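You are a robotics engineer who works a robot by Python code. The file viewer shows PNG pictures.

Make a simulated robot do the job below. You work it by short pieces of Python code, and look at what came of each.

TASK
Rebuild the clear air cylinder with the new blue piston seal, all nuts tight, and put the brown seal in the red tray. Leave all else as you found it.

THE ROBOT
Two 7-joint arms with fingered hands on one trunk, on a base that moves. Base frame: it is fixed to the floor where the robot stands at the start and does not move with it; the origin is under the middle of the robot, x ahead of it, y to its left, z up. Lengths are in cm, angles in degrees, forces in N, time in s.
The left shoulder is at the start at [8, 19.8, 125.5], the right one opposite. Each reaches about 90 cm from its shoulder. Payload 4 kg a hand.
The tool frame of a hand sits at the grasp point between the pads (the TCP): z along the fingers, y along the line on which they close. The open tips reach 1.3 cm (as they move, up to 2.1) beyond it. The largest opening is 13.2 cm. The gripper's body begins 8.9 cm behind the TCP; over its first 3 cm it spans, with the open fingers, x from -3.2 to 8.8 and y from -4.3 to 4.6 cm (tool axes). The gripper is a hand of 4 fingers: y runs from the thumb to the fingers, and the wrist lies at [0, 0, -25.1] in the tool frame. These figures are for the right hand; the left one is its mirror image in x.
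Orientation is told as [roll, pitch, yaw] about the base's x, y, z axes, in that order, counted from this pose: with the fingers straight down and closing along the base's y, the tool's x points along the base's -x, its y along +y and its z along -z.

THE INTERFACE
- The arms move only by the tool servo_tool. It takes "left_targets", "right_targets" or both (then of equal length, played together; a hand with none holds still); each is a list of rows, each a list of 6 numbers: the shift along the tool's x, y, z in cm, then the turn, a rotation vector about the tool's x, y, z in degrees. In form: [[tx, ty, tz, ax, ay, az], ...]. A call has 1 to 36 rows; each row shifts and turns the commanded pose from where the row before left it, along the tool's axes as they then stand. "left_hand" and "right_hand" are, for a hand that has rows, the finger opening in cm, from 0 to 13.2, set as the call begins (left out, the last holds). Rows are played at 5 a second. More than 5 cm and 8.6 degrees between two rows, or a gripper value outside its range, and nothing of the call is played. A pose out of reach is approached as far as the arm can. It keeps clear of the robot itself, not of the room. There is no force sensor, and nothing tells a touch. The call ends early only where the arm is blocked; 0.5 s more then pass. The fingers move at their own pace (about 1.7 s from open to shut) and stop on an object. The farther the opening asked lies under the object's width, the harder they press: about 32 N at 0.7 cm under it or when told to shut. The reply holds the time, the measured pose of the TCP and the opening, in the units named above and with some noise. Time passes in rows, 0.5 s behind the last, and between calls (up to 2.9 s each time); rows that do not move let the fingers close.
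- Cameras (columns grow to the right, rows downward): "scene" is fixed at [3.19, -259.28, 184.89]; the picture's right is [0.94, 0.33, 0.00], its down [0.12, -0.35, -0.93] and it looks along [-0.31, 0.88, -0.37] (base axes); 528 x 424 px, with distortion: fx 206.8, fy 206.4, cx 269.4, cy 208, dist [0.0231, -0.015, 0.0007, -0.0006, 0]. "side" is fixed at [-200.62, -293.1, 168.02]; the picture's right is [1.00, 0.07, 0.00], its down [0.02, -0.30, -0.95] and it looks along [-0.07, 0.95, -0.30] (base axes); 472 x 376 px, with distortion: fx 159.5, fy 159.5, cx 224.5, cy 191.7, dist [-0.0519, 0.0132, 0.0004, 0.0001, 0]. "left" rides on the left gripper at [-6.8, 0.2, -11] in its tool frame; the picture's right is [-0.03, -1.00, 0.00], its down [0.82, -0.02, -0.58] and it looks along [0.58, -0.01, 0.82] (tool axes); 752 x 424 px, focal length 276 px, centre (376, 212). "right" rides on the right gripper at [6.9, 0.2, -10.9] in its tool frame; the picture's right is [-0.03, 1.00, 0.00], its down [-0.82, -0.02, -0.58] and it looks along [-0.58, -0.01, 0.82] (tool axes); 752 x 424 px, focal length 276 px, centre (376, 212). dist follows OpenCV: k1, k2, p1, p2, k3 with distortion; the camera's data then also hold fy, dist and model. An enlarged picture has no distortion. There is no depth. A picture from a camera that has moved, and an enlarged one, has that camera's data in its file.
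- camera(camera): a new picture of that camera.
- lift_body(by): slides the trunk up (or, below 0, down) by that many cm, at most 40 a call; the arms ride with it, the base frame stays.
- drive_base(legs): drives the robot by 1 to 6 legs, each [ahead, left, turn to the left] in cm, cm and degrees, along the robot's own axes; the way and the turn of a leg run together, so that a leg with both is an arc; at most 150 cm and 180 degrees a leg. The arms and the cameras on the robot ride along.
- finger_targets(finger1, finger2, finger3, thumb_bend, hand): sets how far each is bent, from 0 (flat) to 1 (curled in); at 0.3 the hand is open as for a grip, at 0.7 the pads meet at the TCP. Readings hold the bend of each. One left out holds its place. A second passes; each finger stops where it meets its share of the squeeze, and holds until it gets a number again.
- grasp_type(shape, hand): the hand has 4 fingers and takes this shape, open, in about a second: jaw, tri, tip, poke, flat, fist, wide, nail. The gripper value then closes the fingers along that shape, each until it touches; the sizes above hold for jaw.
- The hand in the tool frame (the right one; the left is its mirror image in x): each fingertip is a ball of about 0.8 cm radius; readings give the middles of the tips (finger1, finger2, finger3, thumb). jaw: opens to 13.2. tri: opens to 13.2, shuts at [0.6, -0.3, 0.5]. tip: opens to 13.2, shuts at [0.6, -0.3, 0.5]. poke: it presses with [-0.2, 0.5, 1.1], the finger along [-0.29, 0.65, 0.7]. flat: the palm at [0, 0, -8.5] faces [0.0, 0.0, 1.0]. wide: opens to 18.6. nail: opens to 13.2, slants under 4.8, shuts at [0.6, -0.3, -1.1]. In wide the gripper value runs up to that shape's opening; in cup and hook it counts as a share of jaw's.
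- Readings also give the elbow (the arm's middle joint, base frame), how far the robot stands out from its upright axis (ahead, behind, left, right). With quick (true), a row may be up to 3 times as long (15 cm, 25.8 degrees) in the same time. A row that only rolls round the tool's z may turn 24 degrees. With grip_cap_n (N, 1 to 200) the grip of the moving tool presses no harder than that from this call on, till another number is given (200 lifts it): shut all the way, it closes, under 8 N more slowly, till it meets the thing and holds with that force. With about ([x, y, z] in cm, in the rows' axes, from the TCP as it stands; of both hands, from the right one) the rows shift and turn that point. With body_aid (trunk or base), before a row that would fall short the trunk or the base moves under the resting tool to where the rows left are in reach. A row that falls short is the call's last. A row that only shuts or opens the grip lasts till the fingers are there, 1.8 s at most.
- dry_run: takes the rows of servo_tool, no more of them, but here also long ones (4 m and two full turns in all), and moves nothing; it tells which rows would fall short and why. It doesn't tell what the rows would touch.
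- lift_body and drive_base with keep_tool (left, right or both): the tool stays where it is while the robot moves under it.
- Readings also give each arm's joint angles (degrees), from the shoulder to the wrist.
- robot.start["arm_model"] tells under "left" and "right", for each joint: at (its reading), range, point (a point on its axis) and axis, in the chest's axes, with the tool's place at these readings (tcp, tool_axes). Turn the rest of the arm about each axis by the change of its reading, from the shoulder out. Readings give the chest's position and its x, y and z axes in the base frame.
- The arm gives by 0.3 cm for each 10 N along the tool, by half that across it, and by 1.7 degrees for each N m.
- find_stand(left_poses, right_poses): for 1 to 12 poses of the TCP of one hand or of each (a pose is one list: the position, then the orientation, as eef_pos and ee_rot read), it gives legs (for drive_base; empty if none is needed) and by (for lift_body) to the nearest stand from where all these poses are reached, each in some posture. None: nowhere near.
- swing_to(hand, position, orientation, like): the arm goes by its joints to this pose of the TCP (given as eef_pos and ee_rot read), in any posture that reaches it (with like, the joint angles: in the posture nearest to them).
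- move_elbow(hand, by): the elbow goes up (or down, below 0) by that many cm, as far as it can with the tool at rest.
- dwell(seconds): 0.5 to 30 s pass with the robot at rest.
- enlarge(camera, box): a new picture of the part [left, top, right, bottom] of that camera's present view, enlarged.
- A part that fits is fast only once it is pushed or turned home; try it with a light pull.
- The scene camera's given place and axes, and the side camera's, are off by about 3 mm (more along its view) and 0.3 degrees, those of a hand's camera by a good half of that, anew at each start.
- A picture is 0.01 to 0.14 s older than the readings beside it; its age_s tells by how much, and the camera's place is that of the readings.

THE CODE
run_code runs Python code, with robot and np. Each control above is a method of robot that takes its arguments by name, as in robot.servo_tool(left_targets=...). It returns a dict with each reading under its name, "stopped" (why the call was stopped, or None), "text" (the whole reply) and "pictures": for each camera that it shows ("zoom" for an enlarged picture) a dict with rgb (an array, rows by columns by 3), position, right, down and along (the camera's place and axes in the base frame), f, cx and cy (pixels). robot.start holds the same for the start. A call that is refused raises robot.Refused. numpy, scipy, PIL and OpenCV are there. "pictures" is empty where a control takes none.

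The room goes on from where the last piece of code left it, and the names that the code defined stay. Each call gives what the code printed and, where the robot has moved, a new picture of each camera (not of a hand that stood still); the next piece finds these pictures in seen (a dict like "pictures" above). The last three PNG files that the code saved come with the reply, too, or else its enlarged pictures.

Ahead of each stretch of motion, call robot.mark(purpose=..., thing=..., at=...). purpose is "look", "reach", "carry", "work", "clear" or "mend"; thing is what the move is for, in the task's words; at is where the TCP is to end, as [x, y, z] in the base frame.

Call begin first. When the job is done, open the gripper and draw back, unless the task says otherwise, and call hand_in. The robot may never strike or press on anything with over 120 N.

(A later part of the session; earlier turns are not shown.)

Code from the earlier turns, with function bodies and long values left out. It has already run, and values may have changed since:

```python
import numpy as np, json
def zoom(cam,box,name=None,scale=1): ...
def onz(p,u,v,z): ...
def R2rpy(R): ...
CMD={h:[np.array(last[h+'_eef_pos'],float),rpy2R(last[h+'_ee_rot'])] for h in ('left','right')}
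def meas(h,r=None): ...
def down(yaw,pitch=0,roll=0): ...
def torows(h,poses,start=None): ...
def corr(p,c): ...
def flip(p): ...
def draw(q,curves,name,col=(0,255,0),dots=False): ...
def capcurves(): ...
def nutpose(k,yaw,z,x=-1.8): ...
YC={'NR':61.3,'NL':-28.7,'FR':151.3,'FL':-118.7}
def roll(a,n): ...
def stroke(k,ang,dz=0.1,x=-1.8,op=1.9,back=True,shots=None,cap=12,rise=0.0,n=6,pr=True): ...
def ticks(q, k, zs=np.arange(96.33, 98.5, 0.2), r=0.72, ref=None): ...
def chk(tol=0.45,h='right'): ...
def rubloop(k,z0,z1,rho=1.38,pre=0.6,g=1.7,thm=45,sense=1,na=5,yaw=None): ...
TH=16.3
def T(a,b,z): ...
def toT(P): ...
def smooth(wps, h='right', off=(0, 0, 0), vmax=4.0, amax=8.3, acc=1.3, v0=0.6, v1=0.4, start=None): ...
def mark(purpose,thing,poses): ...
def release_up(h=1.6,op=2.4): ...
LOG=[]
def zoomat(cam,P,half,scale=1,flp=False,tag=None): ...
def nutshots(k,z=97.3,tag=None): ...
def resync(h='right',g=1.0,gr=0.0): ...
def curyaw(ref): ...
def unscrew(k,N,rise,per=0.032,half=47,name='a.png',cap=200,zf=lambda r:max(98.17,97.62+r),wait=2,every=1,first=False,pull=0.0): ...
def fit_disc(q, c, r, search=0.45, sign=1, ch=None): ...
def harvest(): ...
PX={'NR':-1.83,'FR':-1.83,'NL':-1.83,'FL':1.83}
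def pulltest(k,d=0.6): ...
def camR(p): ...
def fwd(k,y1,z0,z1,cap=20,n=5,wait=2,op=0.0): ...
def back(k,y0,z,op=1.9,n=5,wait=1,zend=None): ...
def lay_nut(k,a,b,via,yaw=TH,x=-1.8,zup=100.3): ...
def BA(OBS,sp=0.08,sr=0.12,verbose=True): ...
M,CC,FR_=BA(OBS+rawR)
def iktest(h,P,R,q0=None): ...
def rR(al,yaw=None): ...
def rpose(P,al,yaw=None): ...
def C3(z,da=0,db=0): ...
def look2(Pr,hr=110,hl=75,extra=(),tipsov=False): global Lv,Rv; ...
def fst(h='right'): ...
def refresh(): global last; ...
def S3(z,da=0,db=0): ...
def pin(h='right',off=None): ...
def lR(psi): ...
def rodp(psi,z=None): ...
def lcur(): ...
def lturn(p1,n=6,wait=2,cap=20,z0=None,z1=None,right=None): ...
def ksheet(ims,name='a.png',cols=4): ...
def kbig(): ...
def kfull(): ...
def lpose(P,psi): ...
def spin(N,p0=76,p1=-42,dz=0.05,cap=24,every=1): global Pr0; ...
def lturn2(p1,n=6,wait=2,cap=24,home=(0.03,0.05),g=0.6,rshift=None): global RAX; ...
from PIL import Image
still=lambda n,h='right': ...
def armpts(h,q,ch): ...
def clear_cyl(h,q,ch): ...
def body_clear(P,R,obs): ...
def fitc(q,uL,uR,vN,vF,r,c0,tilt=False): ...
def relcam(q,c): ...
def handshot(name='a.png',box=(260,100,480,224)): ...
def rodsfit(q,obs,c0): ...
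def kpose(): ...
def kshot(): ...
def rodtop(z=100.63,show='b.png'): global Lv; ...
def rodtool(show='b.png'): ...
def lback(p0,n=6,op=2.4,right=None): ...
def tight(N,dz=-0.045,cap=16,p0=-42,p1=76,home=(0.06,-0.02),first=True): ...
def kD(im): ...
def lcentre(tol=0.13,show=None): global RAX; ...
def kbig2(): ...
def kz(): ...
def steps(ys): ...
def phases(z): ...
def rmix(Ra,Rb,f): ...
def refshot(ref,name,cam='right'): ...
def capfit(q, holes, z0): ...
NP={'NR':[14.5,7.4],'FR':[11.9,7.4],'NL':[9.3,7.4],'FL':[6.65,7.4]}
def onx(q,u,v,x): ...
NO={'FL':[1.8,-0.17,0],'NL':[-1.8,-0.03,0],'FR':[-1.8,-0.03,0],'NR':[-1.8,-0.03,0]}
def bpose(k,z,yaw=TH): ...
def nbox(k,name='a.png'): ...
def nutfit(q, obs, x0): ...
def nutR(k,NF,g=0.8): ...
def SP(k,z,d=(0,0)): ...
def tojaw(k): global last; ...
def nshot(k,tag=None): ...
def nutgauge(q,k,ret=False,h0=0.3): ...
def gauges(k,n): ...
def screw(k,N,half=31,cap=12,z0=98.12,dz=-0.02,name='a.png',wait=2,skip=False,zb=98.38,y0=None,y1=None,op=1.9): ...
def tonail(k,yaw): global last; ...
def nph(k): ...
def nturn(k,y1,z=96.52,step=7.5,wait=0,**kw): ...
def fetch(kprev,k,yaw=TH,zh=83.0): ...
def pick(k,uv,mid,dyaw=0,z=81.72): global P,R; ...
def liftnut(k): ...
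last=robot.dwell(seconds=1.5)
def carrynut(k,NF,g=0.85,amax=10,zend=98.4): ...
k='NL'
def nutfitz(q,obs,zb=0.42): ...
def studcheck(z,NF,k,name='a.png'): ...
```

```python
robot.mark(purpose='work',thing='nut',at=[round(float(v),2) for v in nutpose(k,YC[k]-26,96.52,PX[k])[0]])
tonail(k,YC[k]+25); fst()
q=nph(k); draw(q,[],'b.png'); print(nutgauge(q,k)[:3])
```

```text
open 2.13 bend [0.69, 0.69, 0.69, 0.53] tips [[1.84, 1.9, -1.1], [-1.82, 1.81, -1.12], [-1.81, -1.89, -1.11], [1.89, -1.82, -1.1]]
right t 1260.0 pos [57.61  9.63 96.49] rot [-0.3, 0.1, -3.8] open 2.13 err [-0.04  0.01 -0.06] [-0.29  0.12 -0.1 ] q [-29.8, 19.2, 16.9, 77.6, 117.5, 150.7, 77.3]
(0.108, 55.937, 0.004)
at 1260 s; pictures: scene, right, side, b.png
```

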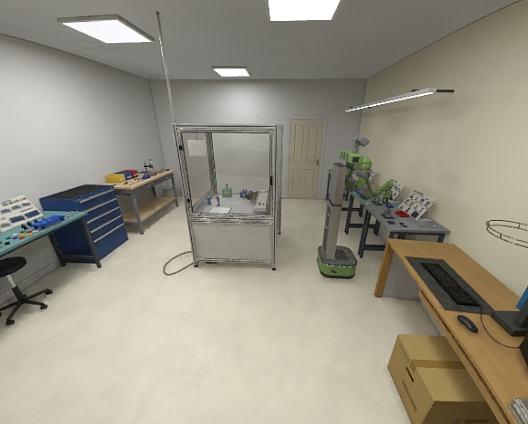

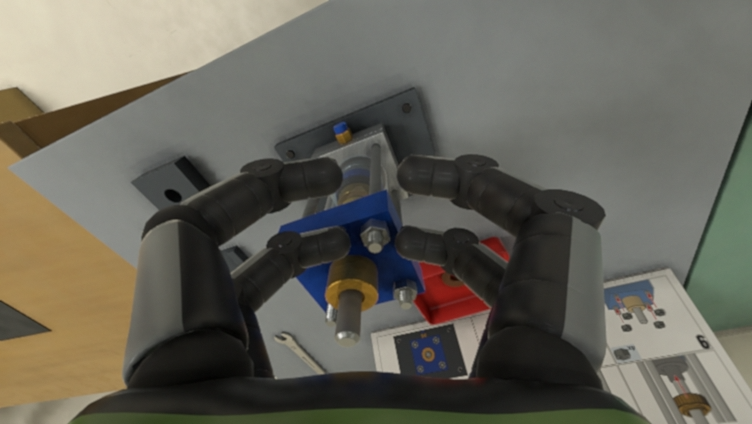

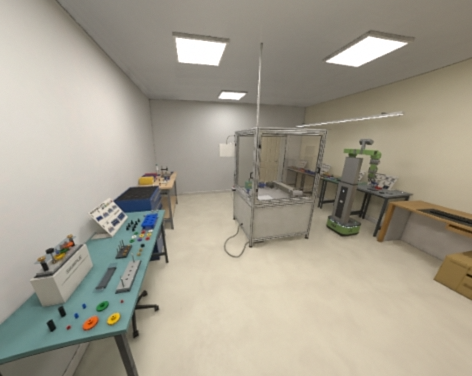

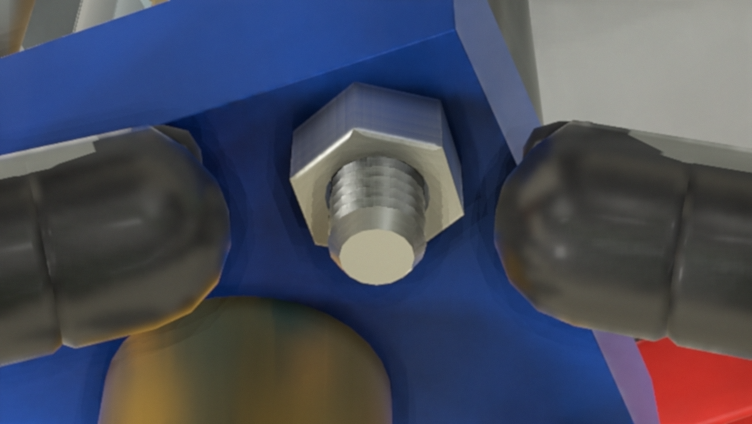

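```python
nturn(k,YC[k]-26,wait=4,rh=0.0,grip_cap_n=200)
q=nph(k); draw(q,[],'b.png'); print(nutgauge(q,k)[:3])
```

```text
yaw [0.0, -0.2, -54.7] err [ 0.01 -0.03  0.08] tips [-1.72  1.41 -1.17] [-1.78 -1.23 -1.05]
(0.068, 14.886, 0.007)
at 1264 s; pictures: scene, right, side, b.png
```

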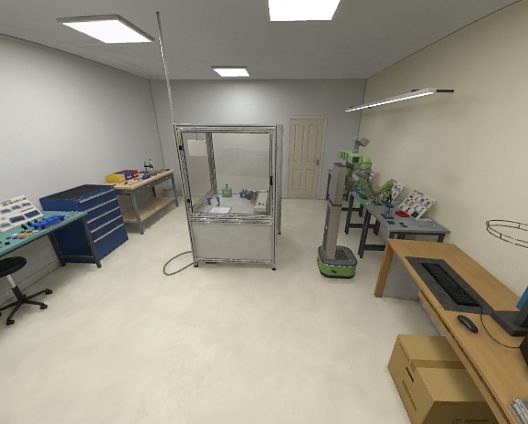

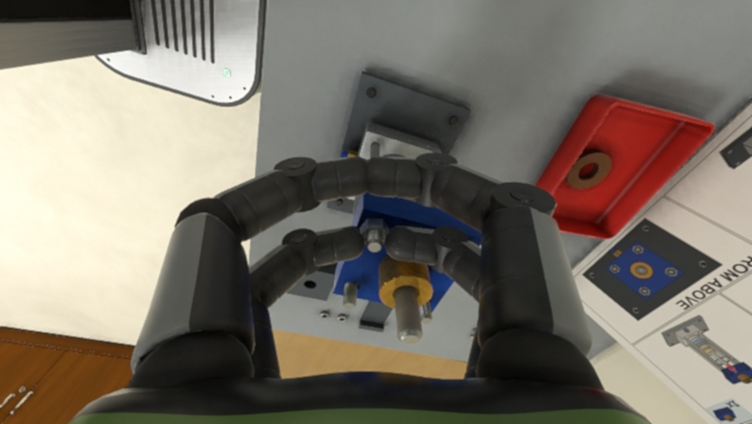

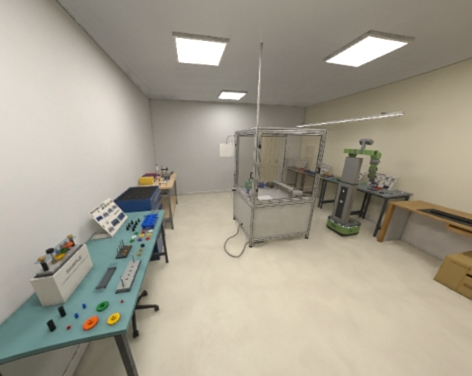

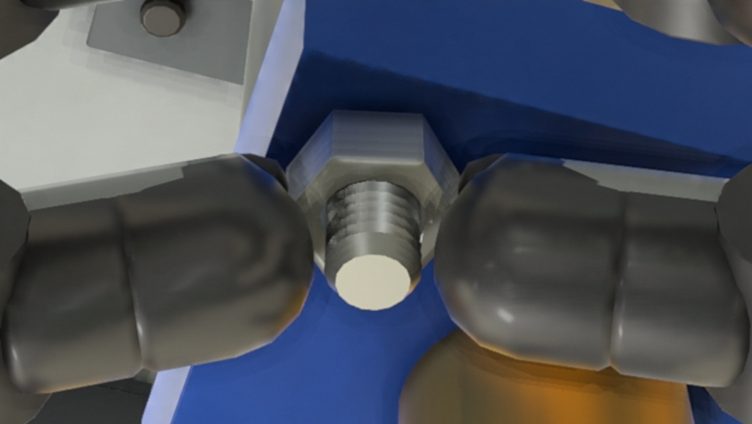

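```python
nturn(k,YC[k]+4,z=96.56,step=15,wait=1,rh=2.2); resync(g=0.45)
q=nph(k); print(nutgauge(q,k)[:3])
nturn(k,YC[k]-14,step=5,wait=4,rh=0.0,grip_cap_n=200)
q=nph(k); draw(q,[],'b.png'); print(nutgauge(q,k)[:3])
```

```text
yaw [0.1, 0.1, -24.7] err [0.07 0.09 0.02] tips [-1.82  1.92 -1.12] [-1.75 -1.89 -1.09]
(0.09, 14.508, 0.003)
yaw [-0.1, -0.1, -42.3] err [0.04 0.02 0.08] tips [-1.84  1.35 -1.1 ] [-1.85 -1.15 -1.06]
(0.064, 17.175, 0.01)
at 1269 s; pictures: scene, right, side, b.png
```

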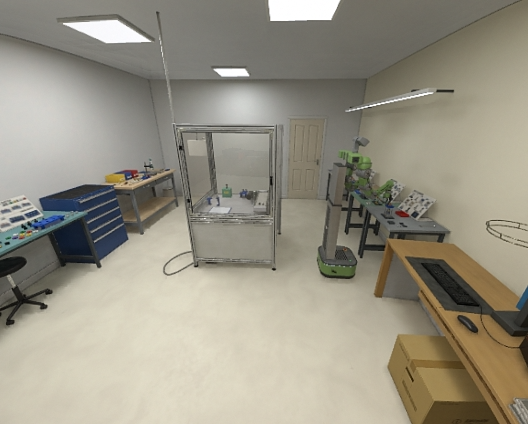

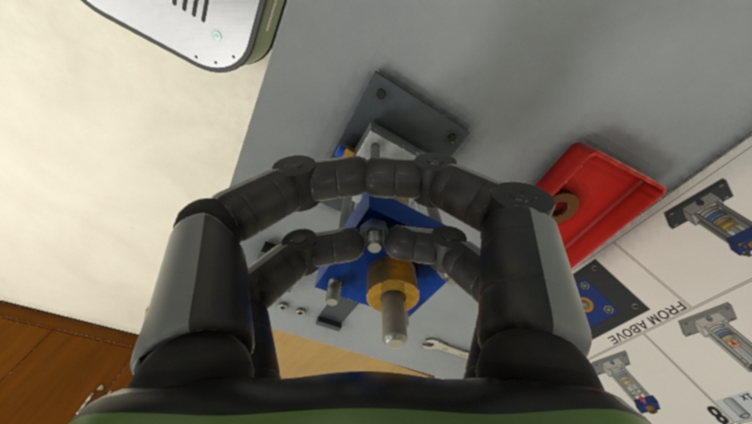

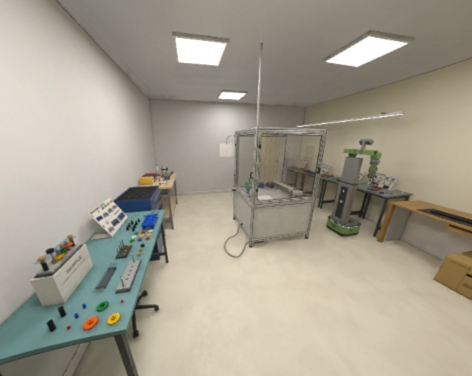

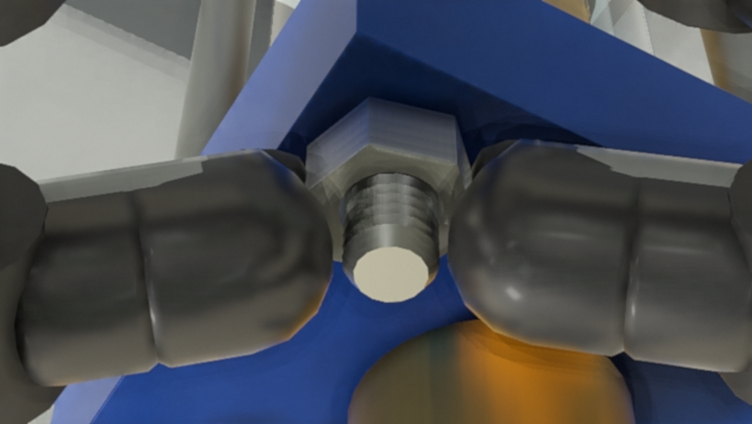

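```python
p=robot.camera(camera='left')['pictures']['left']; Image.fromarray(p['rgb']).save('a.png')
q=corr(zoom('right',[400,310,500,376],'b.png',1),CC['right'])
print([ (l[1],l[3]['t'],l[3]['right_ee_rot'][2]) for l in LOG[-45:] if l[1]=='NL'][:3])
```

```text
[('NL', 1157.7, -28.7), ('NL', 1160.9, 2.4), ('NL', 1164.5, 2.5)]
at 1269 s; pictures: a.png, b.png
```

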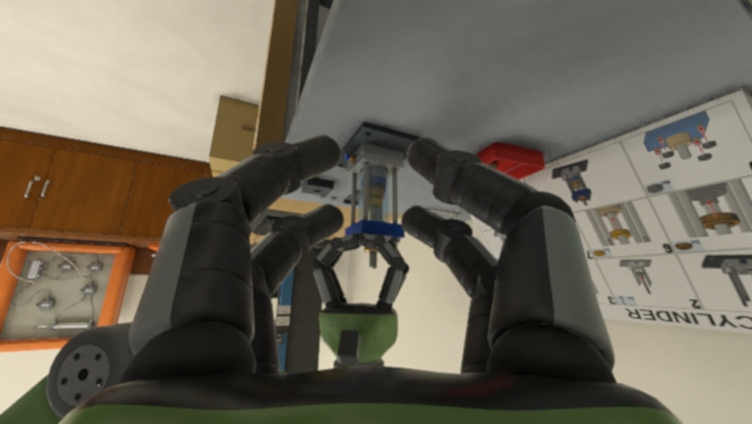

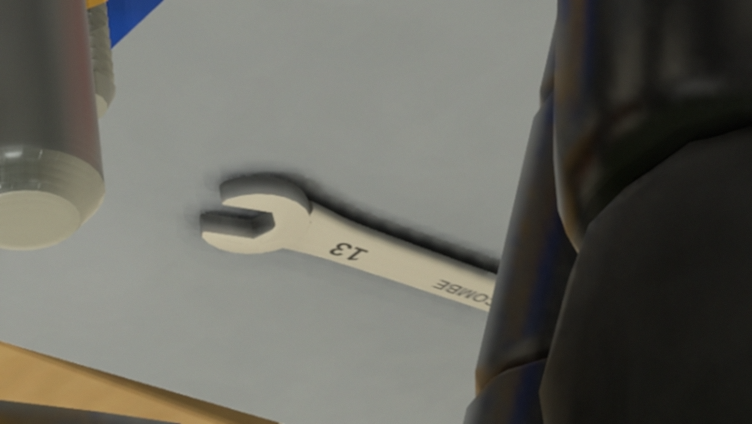

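```python
a=flip(zoom('left',[610,90,752,200],None,2)); Image.fromarray(a['rgb']).save('a.png')
b=zoomat('left',SP('FL',96.6)*0.5+SP('NL',96.6)*0.5,63,2,True); draw(b,[],'b.png')
c=flip(zoom('right',[560,170,752,424],None,1)); Image.fromarray(c['rgb']).save('c.png')
```

```text
at 1269 s; pictures: a.png, b.png, c.png
```

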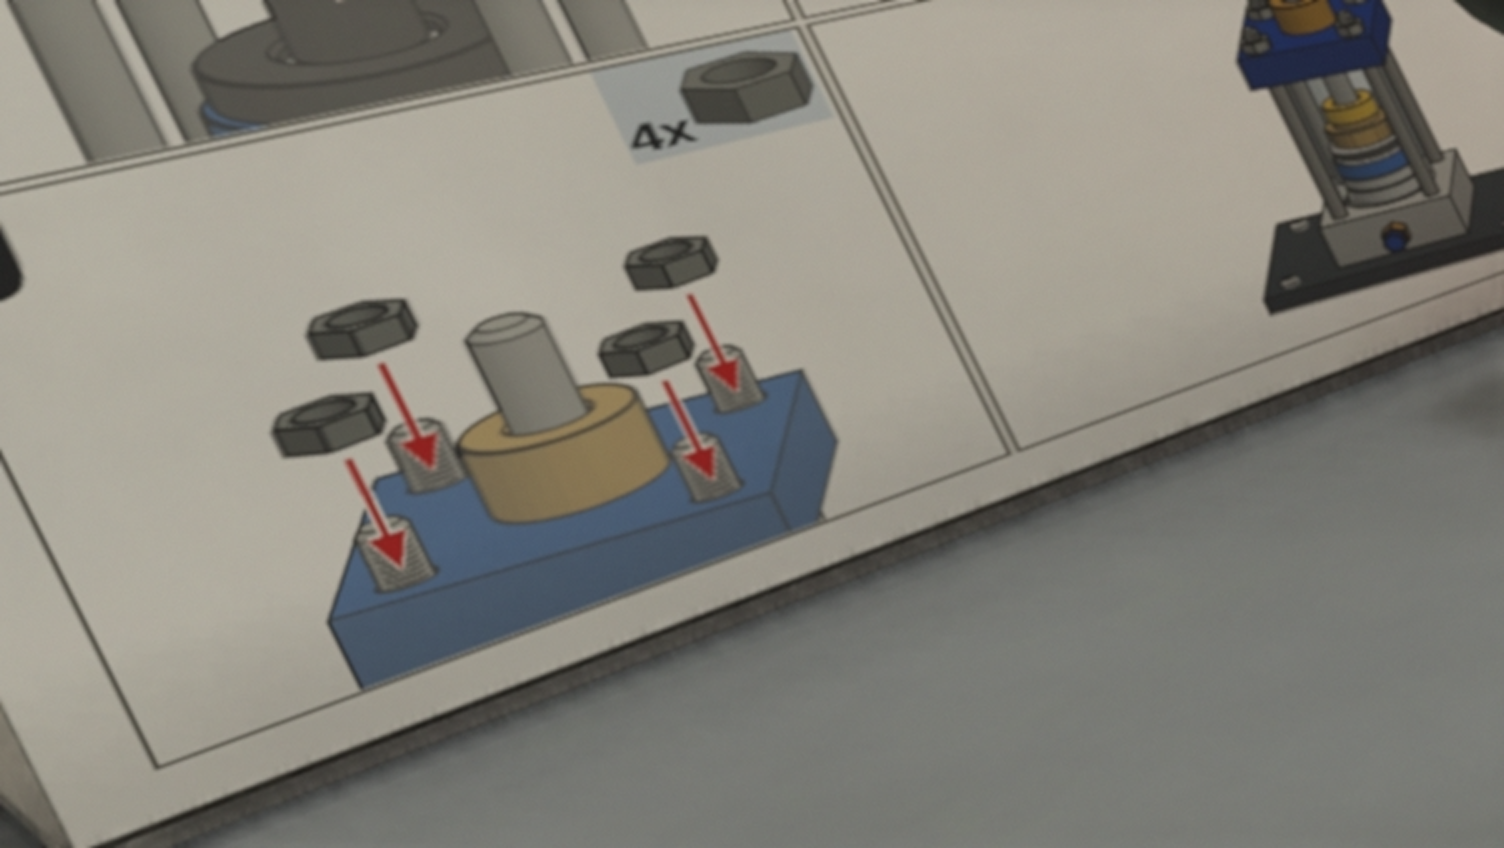

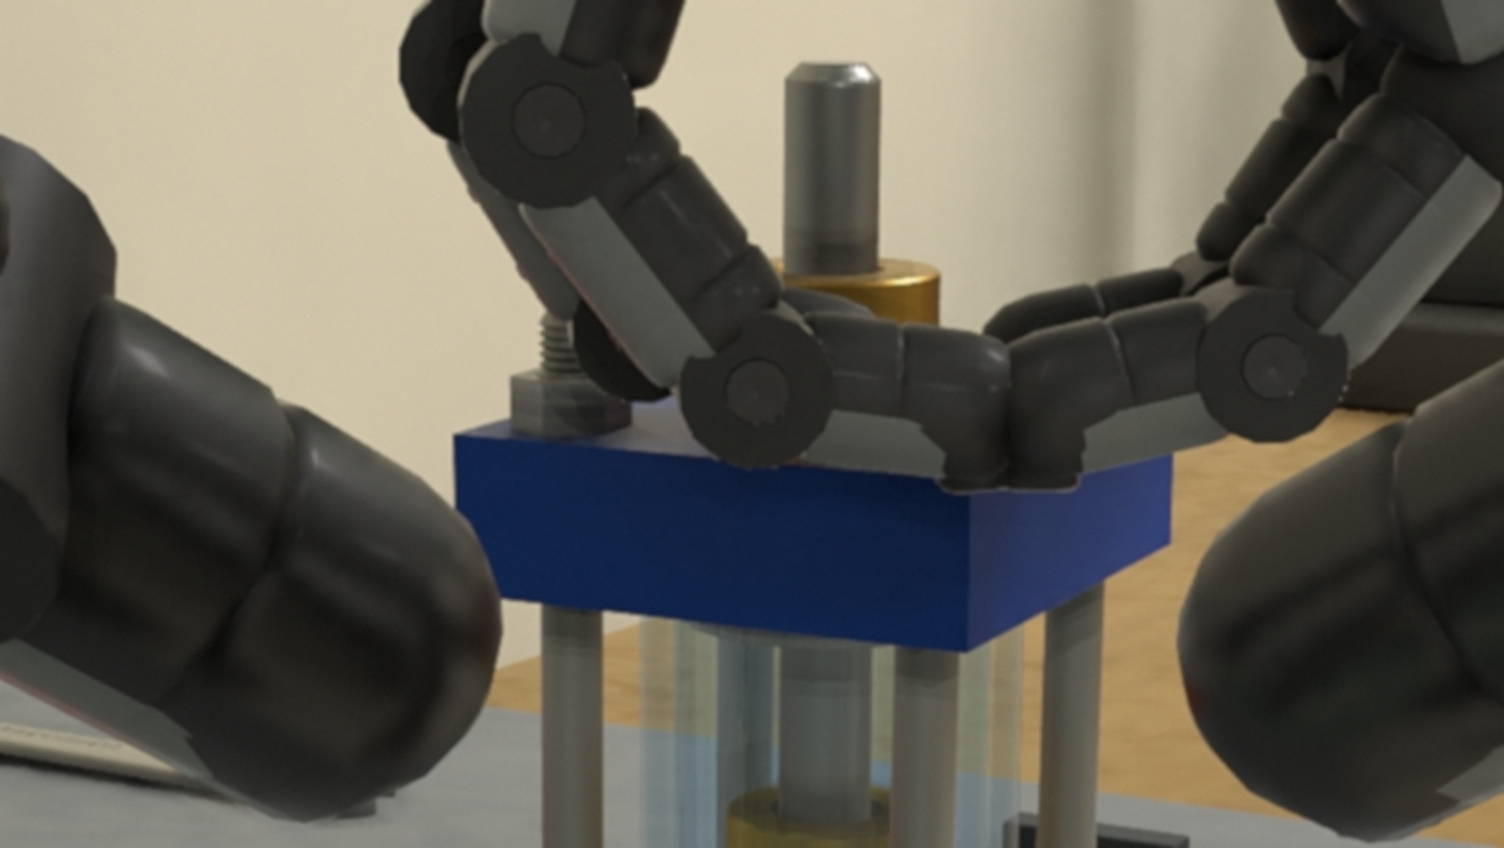

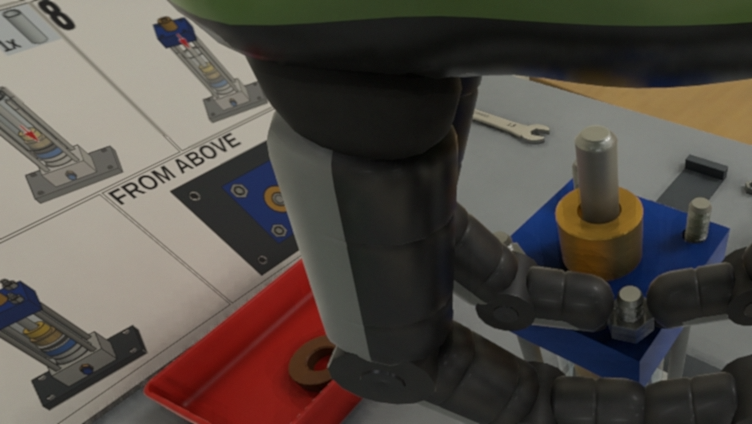

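```python
from collections import OrderedDict
seq=[]
for i,l in enumerate(LOG):
    if not seq or seq[-1][0]!=(l[0],l[1]): seq.append([(l[0],l[1]),i,l[3]['t'],1])
    else: seq[-1][3]+=1
for s in seq: print(s)
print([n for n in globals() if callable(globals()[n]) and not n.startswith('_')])
```

```text
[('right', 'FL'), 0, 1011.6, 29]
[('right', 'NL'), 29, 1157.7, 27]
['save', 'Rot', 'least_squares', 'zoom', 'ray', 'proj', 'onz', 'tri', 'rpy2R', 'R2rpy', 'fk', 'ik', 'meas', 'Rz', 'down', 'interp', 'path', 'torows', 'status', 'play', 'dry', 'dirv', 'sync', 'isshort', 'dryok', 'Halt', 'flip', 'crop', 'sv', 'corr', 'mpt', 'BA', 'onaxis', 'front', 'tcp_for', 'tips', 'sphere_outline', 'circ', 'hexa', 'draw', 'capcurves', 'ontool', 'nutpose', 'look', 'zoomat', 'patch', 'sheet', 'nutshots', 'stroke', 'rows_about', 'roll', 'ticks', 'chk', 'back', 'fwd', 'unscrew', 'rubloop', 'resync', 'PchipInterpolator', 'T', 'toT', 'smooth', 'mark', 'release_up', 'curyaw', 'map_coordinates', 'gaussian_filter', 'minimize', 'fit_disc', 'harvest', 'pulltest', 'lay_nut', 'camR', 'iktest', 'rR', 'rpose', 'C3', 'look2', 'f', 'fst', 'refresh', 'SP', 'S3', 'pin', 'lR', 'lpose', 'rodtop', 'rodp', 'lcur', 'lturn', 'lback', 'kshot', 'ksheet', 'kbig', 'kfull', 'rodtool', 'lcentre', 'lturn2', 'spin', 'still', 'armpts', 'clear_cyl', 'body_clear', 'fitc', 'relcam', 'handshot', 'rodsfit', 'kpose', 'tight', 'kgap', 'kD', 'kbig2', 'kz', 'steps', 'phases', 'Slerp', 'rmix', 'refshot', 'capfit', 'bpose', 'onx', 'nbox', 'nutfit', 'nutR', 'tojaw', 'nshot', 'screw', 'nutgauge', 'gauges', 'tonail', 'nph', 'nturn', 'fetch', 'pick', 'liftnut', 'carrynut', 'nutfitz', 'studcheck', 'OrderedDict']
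at 1269 s; pictures: none, as the robot has not moved
```

```python
print(NO,NP)
fetch('NL','FR'); k='FR'
Rv=zoomat('right',T(*NP[k],82.6),80,2); draw(Rv,[],'a.png')
```

```text
{'FL': [1.8, -0.17, 0], 'NL': [-1.8, -0.03, 0], 'FR': [-1.8, -0.03, 0], 'NR': [-1.8, -0.03, 0]} {'NR': [14.46, 7.46], 'FR': [11.7, 7.44], 'NL': [9.17, 7.44], 'FL': [6.45, 7.5]}
[(9.4, 38.7, 96.5), (9.4, 38.7, 96.8), (9.4, 38.7, 97.9), (9.4, 38.7, 100.2), (9.2, 36.8, 102.6), (9.2, 33.1, 102.5), (9.2, 29.3, 102.3), (9.3, 25.6, 102.0), (9.4, 21.9, 101.6), (9.5, 18.3, 100.6), (9.6, 15.2, 98.5), (9.8, 12.5, 95.9), (9.9, 10.3, 92.9), (9.9, 8.6, 89.8), (9.9, 7.6, 87.2), (9.9, 7.5, 85.1), (9.9, 7.5, 83.7), (9.9, 7.5, 83.0)]
open 2.19 bend [0.69, 0.69, 0.69, 0.54] tips [[1.81, 1.89, -1.05], [-1.78, 1.84, -1.08], [-1.78, -1.92, -1.13], [1.87, -2.0, -1.15]]
right t 1274.2 pos [ 67.47 -19.17  82.85] rot [-0.1, -0.2, 16.4] open 2.19 err [ 0.06 -0.12 -0.15] [-0.04 -0.22  0.1 ] q [8.7, 3.7, 26.2, 62.1, 143.3, 112.0, 44.4]
at 1274 s; pictures: scene, right, side, a.png
```

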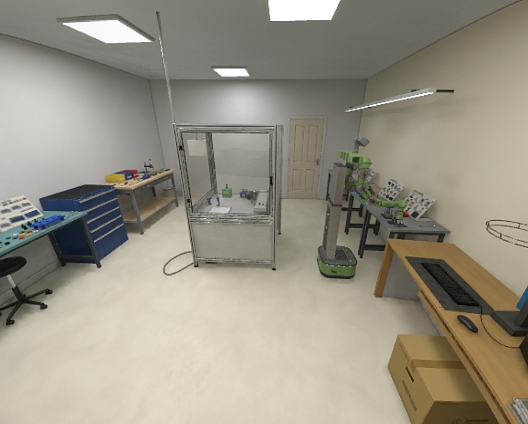

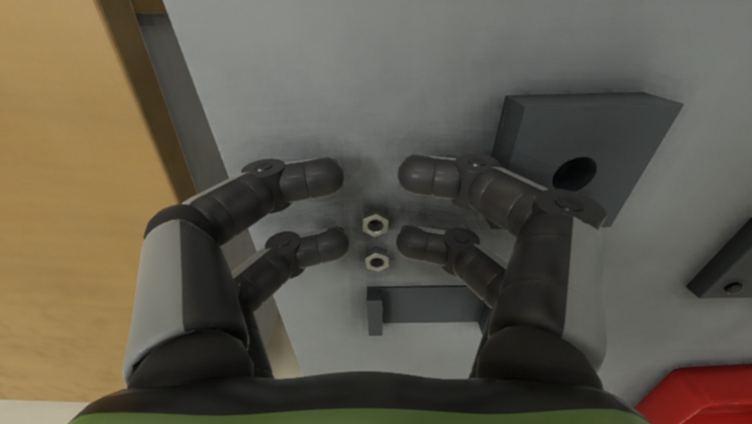

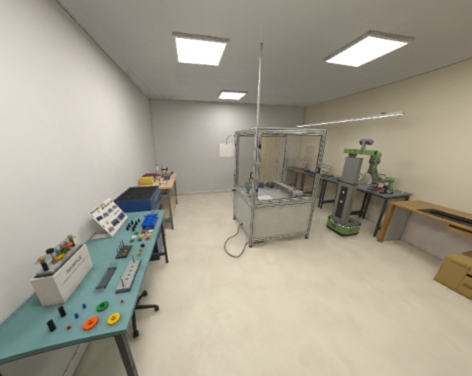

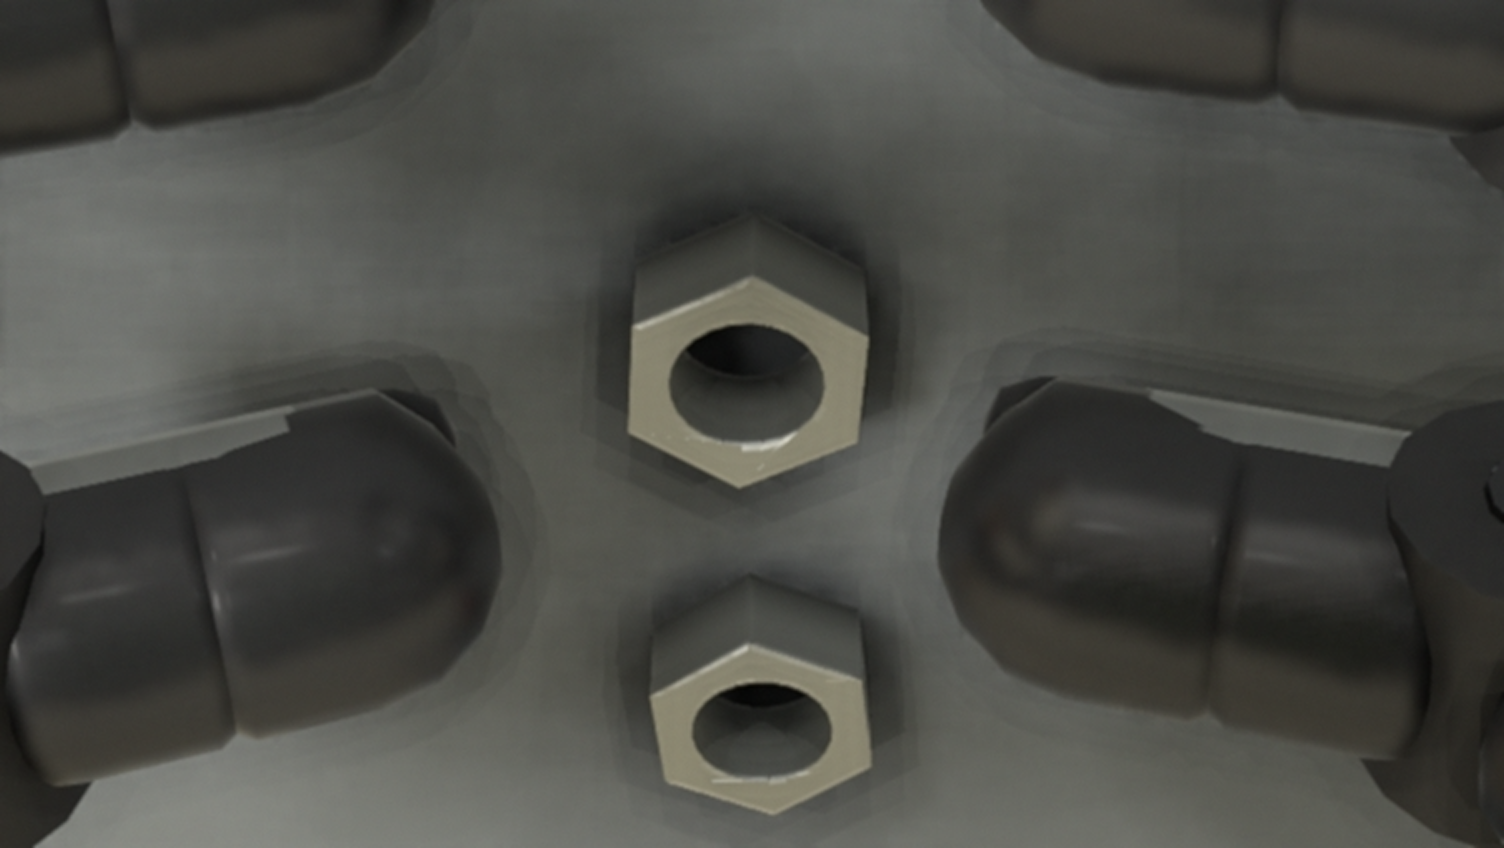

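```python
d=onz(Rv,739,487,82.3)-onz(Rv,753,276,82.3); ang=np.degrees(np.arctan2(d[1],d[0])); print(ang)
d=onz(Rv,773,813,82.3)-onz(Rv,748,644,82.3); print(np.degrees(np.arctan2(d[1],d[0])), toT(onz(Rv,762,731,82.3)), toT(onz(Rv,747,383,82.3)))
pick(k,(747,383),(719,552),float(np.clip(ang-16.3,-6,6)),z=81.64)
z=liftnut(k)
```

```text
11.771652640831439
20.934420192263268 [14.37  7.38 82.3 ] [11.59  7.36 82.3 ]
nut [-1.67  0.02  0.58] mid [-1.8  -0.13 -0.71]
open 2.19 bend [0.69, 0.69, 0.69, 0.54] tips [[1.81, 1.89, -1.05], [-1.78, 1.84, -1.08], [-1.78, -1.92, -1.13], [1.87, -2.0, -1.15]]
right t 1275.2 pos [ 67.2  -18.97  81.68] rot [0.0, -0.1, 11.8] open 2.19 err [-0.01 -0.16  0.04] [ 0.02 -0.1   0.03] q [8.4, 4.3, 24.4, 62.7, 143.8, 111.2, 49.8]
open 1.08 bend [0.73, 0.72, 0.72, 0.58] tips [[1.79, 1.14, -1.14], [-1.85, 1.32, -1.08], [-1.82, -1.26, -1.06], [1.77, -1.33, -1.13]]
right t 1275.9 pos [ 67.17 -18.88  81.75] rot [-0.1, -0.1, 11.8] open 1.08 err [-0.04 -0.07  0.11] [-0.08 -0.12  0.03] q [8.3, 4.3, 24.4, 62.8, 143.7, 111.2, 49.9]
open 0.28 bend [0.76, 0.73, 0.73, 0.86] tips [[1.81, 0.55, -1.21], [-1.8, 1.17, -1.22], [-1.79, -1.2, -1.11], [1.8, -0.79, -1.15]]
right t 1277.7 pos [ 67.14 -18.79  84.48] rot [-0.1, -0.1, 11.8] open 0.28 err [-0.07  0.02 -0.06] [-0.08 -0.12  0.03] q [8.2, 2.2, 28.5, 65.4, 140.1, 117.9, 46.5]
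at 1278 s; pictures: scene, right, side, a.png
```

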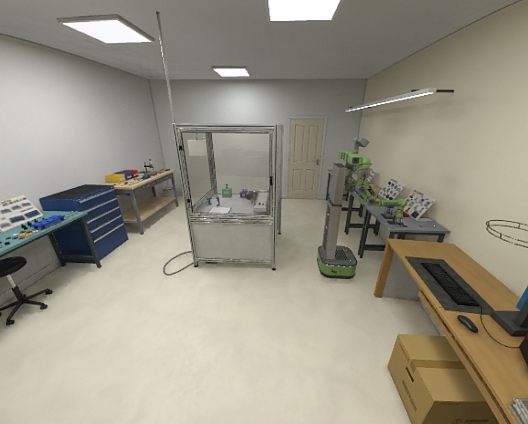

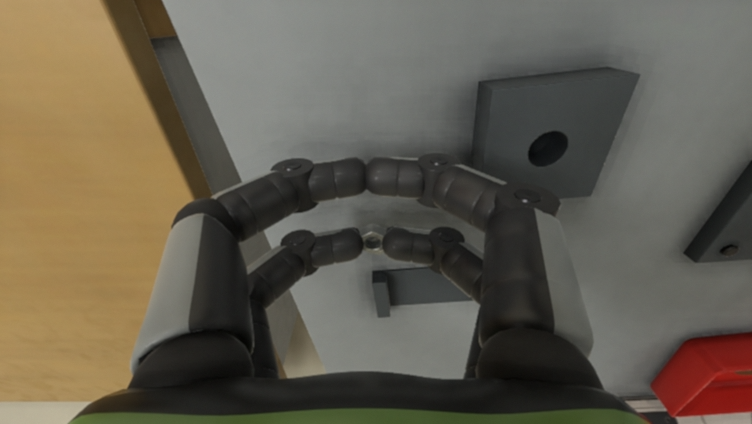

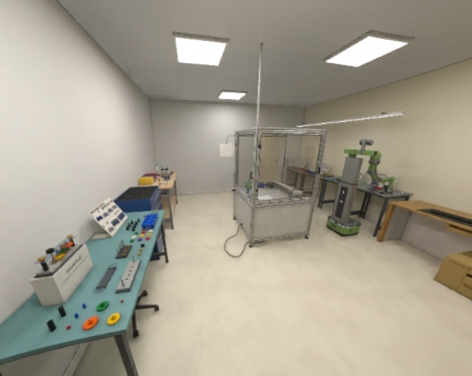

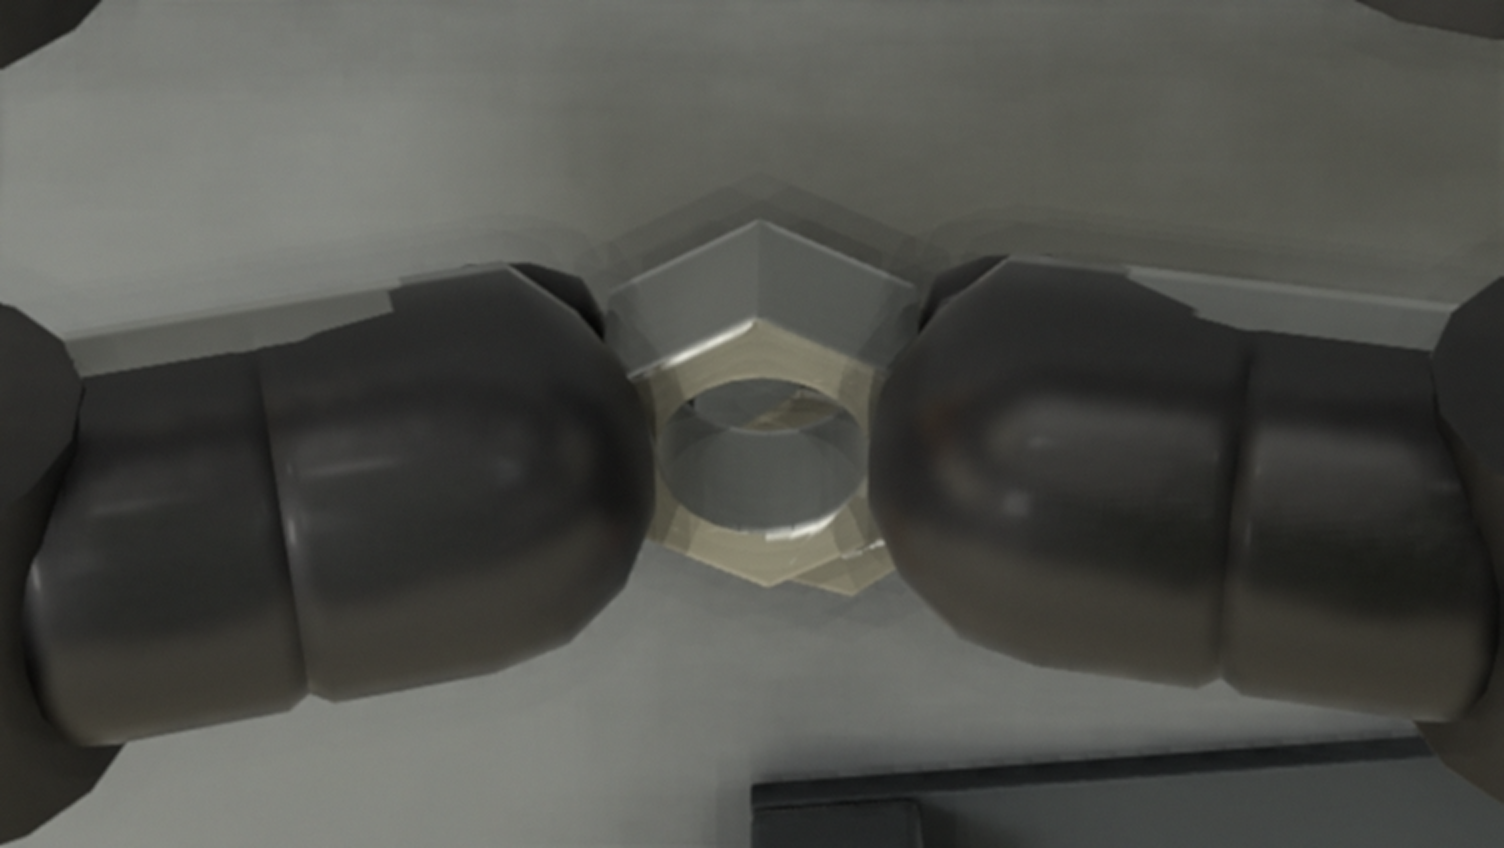

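```python
obs=[(0,'top',758,319),(3,'top',770,586),(0,'bot',760,220),(5,'bot',610,295),(1,'bot',914,287)]
fits=[nutfit(nbox(k),obs,[-1.8,0,0.3]) for i in range(4)]
NF=np.mean(fits,0); print(NF.round(2)); print(CMD['right'][0], meas('right')[0])
print(last["right joints allow a turn about the tool's z of"])
RN=nutR(k,NF); print(R2rpy(RN))
r=robot.find_stand(right_poses=[list(map(float,np.r_[nutpose(k,y,98.1,PX[k])[0],0,0,y])) for y in (YC[k]-32,YC[k],YC[k]+28)]); print(r['text'])
```

```text
bottom centre [-1.89 -0.14  0.21] tilt [0.2 1.  0.1] rms 0.9
bottom centre [-1.89 -0.14  0.21] tilt [0.2 1.  0.1] rms 0.9
bottom centre [-1.89 -0.14  0.21] tilt [0.2 1.  0.1] rms 0.9
bottom centre [-1.89 -0.14  0.21] tilt [0.2 1.  0.1] rms 0.9
[-1.89 -0.14  0.21  0.17  1.02  0.14]
[ 67.21 -18.81  84.54] [ 67.14 -18.79  84.48]
[120.0, -220.0]
[  0.14  -0.81 151.3 ]
legs: [[7.5, 0.0, 0.0]]
by: 0.0
at 1278 s; pictures: scene, side, a.png
```

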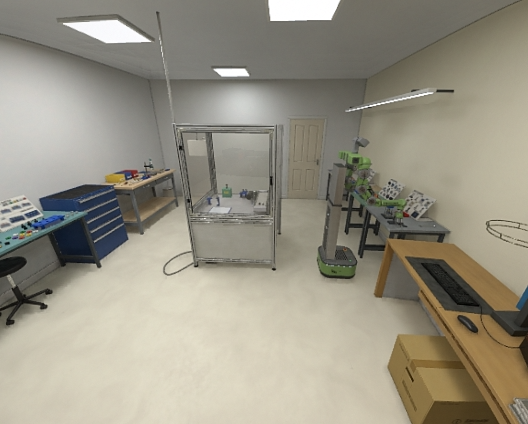

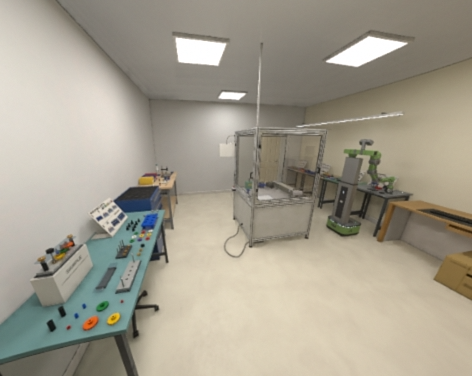

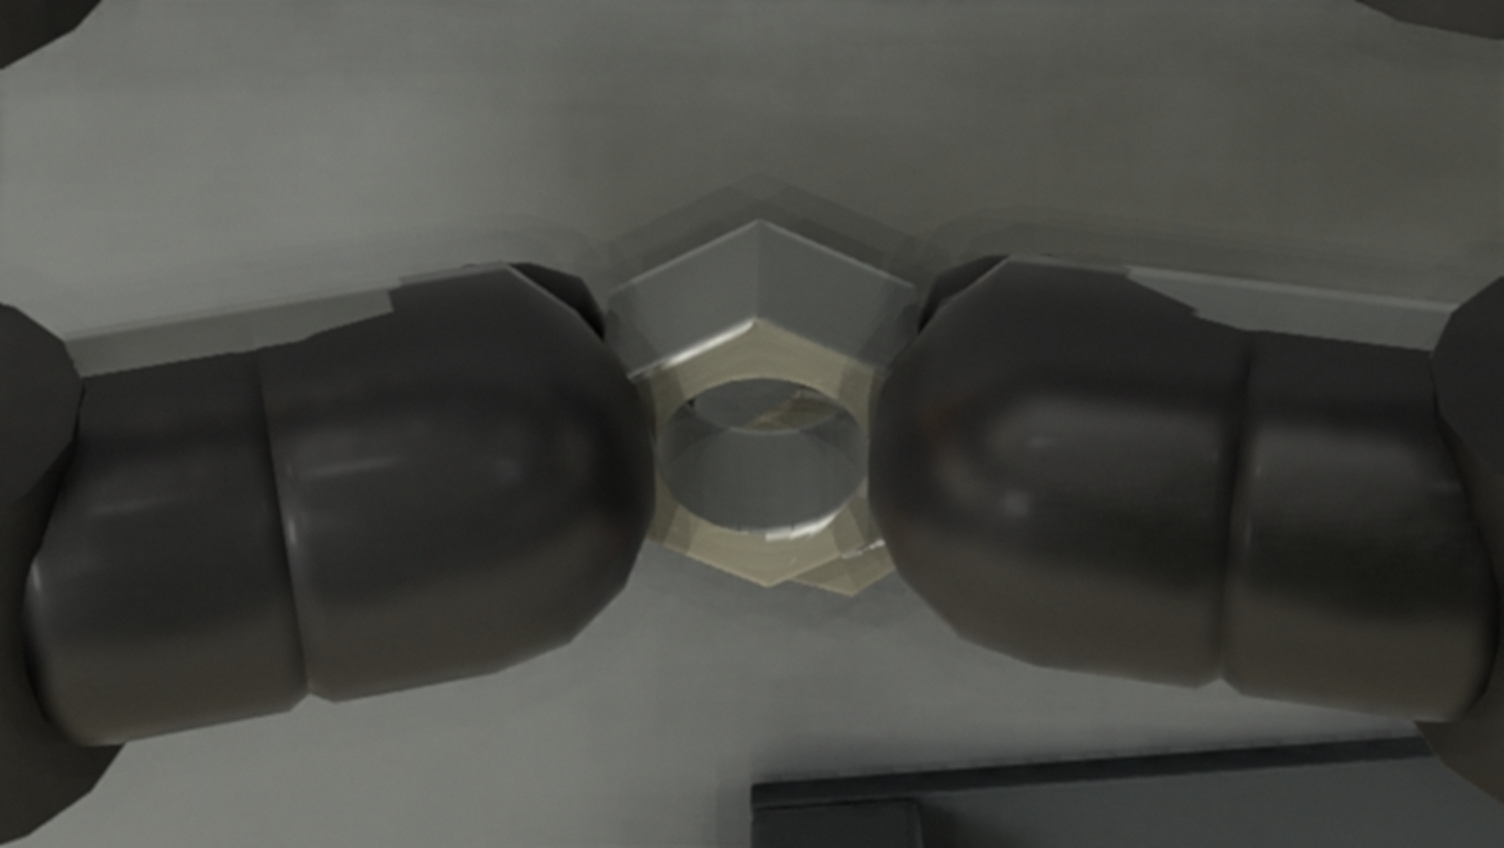

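```python
def carrypath(k,NF,g=0.85,amax=10,zend=98.4):
    RN=nutR(k,NF,g); R0=CMD['right'][1]; q0=toT(CMD['right'][0]+R0@NF[:3]); s=toT(SP(k,0))
    y0=curyaw(TH); Rt=down(YC[k]).T@RN
    Rf=lambda f:down(y0+(YC[k]-y0)*f)@rmix(np.eye(3),Rt,f)
    wp=[(T(q0[0],9,91),Rf(.14)),(T(q0[0]*.5+s[0]*.5,20,102.0),Rf(.6)),(T(s[0],s[1]-5,103.2),Rf(.93)),(SP(k,101.6,(0,-0.1)),RN),(SP(k,zend),RN)]
    return smooth(wp,off=NF[:3],amax=amax,vmax=3.6)
pr=carrypath(k,NF); print(len(pr)); print([(tuple(toT(P).round(1).tolist()),round(R2rpy(R)[2])) for P,R in pr])
ex=[nutpose(k,YC[k]+d,zz,PX[k]) for d,zz in ((0,98.9),(17,98.4),(34,98.4),(0,96.5),(-34,98.4),(-27,96.5),(27,96.5))]
r=robot.dry_run(right_targets=torows('right',pr+ex)); print(r['text'])
```

```text
19
[((9.8, 7.8, 85.7), 15), ((9.7, 8.1, 88.1), 21), ((9.8, 8.6, 91.0), 30), ((10.0, 9.4, 93.3), 40), ((10.3, 10.6, 95.5), 50), ((10.7, 12.0, 97.5), 59), ((11.2, 13.6, 99.3), 69), ((11.8, 15.3, 100.7), 78), ((12.4, 17.0, 101.7), 88), ((13.0, 18.5, 102.3), 98), ((13.7, 19.8, 102.7), 107), ((14.3, 21.1, 103.0), 117), ((15.0, 22.6, 103.2), 126), ((15.7, 24.4, 103.4), 136), ((16.3, 27.0, 103.2), 144), ((16.3, 29.8, 102.5), 148), ((16.4, 30.8, 100.8), 151), ((16.4, 30.8, 99.3), 151), ((16.4, 30.8, 98.6), 151)]
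every row is in reach
right fingertips at the last pose, as now bent (base frame): [[69.1, 5.5, 97.6], [65.4, 4.9, 97.6], [65.5, 7.3, 97.5], [69.1, 6.8, 97.5]]
at 1278 s; pictures: scene, side
```

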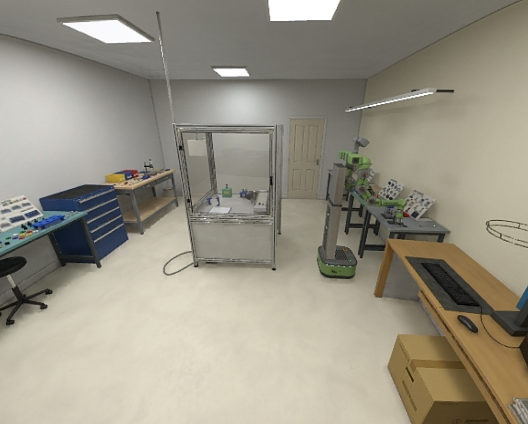

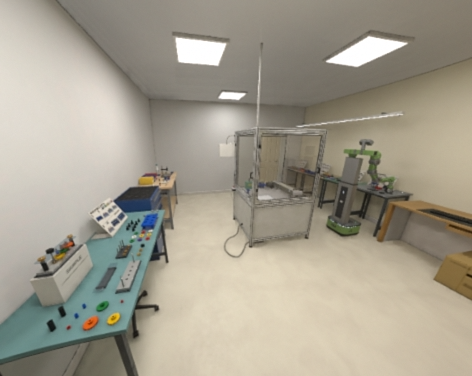

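```python
robot.mark(purpose='carry',thing='nut',at=[round(float(v),2) for v in nutpose(k,YC[k],97.3,PX[k])[0]])
z,Lv=carrynut(k,NF,zend=98.45)
NFc=nutfit(z,obs,[-1.8,0,0.3]); studcheck(z,NFc,k)
```

```text
[(9.8, 7.8, 85.7), (9.7, 8.1, 88.1), (9.8, 8.6, 91.0), (10.0, 9.4, 93.3), (10.3, 10.6, 95.5), (10.7, 12.0, 97.5), (11.2, 13.6, 99.3), (11.8, 15.3, 100.7), (12.4, 16.9, 101.7), (13.0, 18.5, 102.3), (13.7, 19.8, 102.7), (14.3, 21.1, 103.0), (15.0, 22.6, 103.2), (15.7, 24.4, 103.4), (16.3, 27.0, 103.2), (16.3, 29.8, 102.5), (16.4, 30.8, 100.9), (16.4, 30.8, 99.4), (16.4, 30.8, 98.6)]
open 0.27 bend [0.76, 0.73, 0.73, 0.86] tips [[1.81, 0.55, -1.21], [-1.8, 1.17, -1.22], [-1.79, -1.2, -1.11], [1.8, -0.79, -1.15]]
right t 1282.0 pos [67.07  5.14 98.63] rot [0.3, -0.9, 151.1] open 0.27 err [ 0.02 -0.04 -0.  ] [-0.12  0.11 -0.2 ] q [-18.7, 16.1, 52.4, 34.4, 133.7, 129.9, -73.3]
bottom centre [-2.09  0.25  0.05] tilt [ 0.2  1.1 -0.1] rms 0.9
[65.12  5.93 98.62]
at 1282 s; pictures: scene, right, side, b.png, a.png
```

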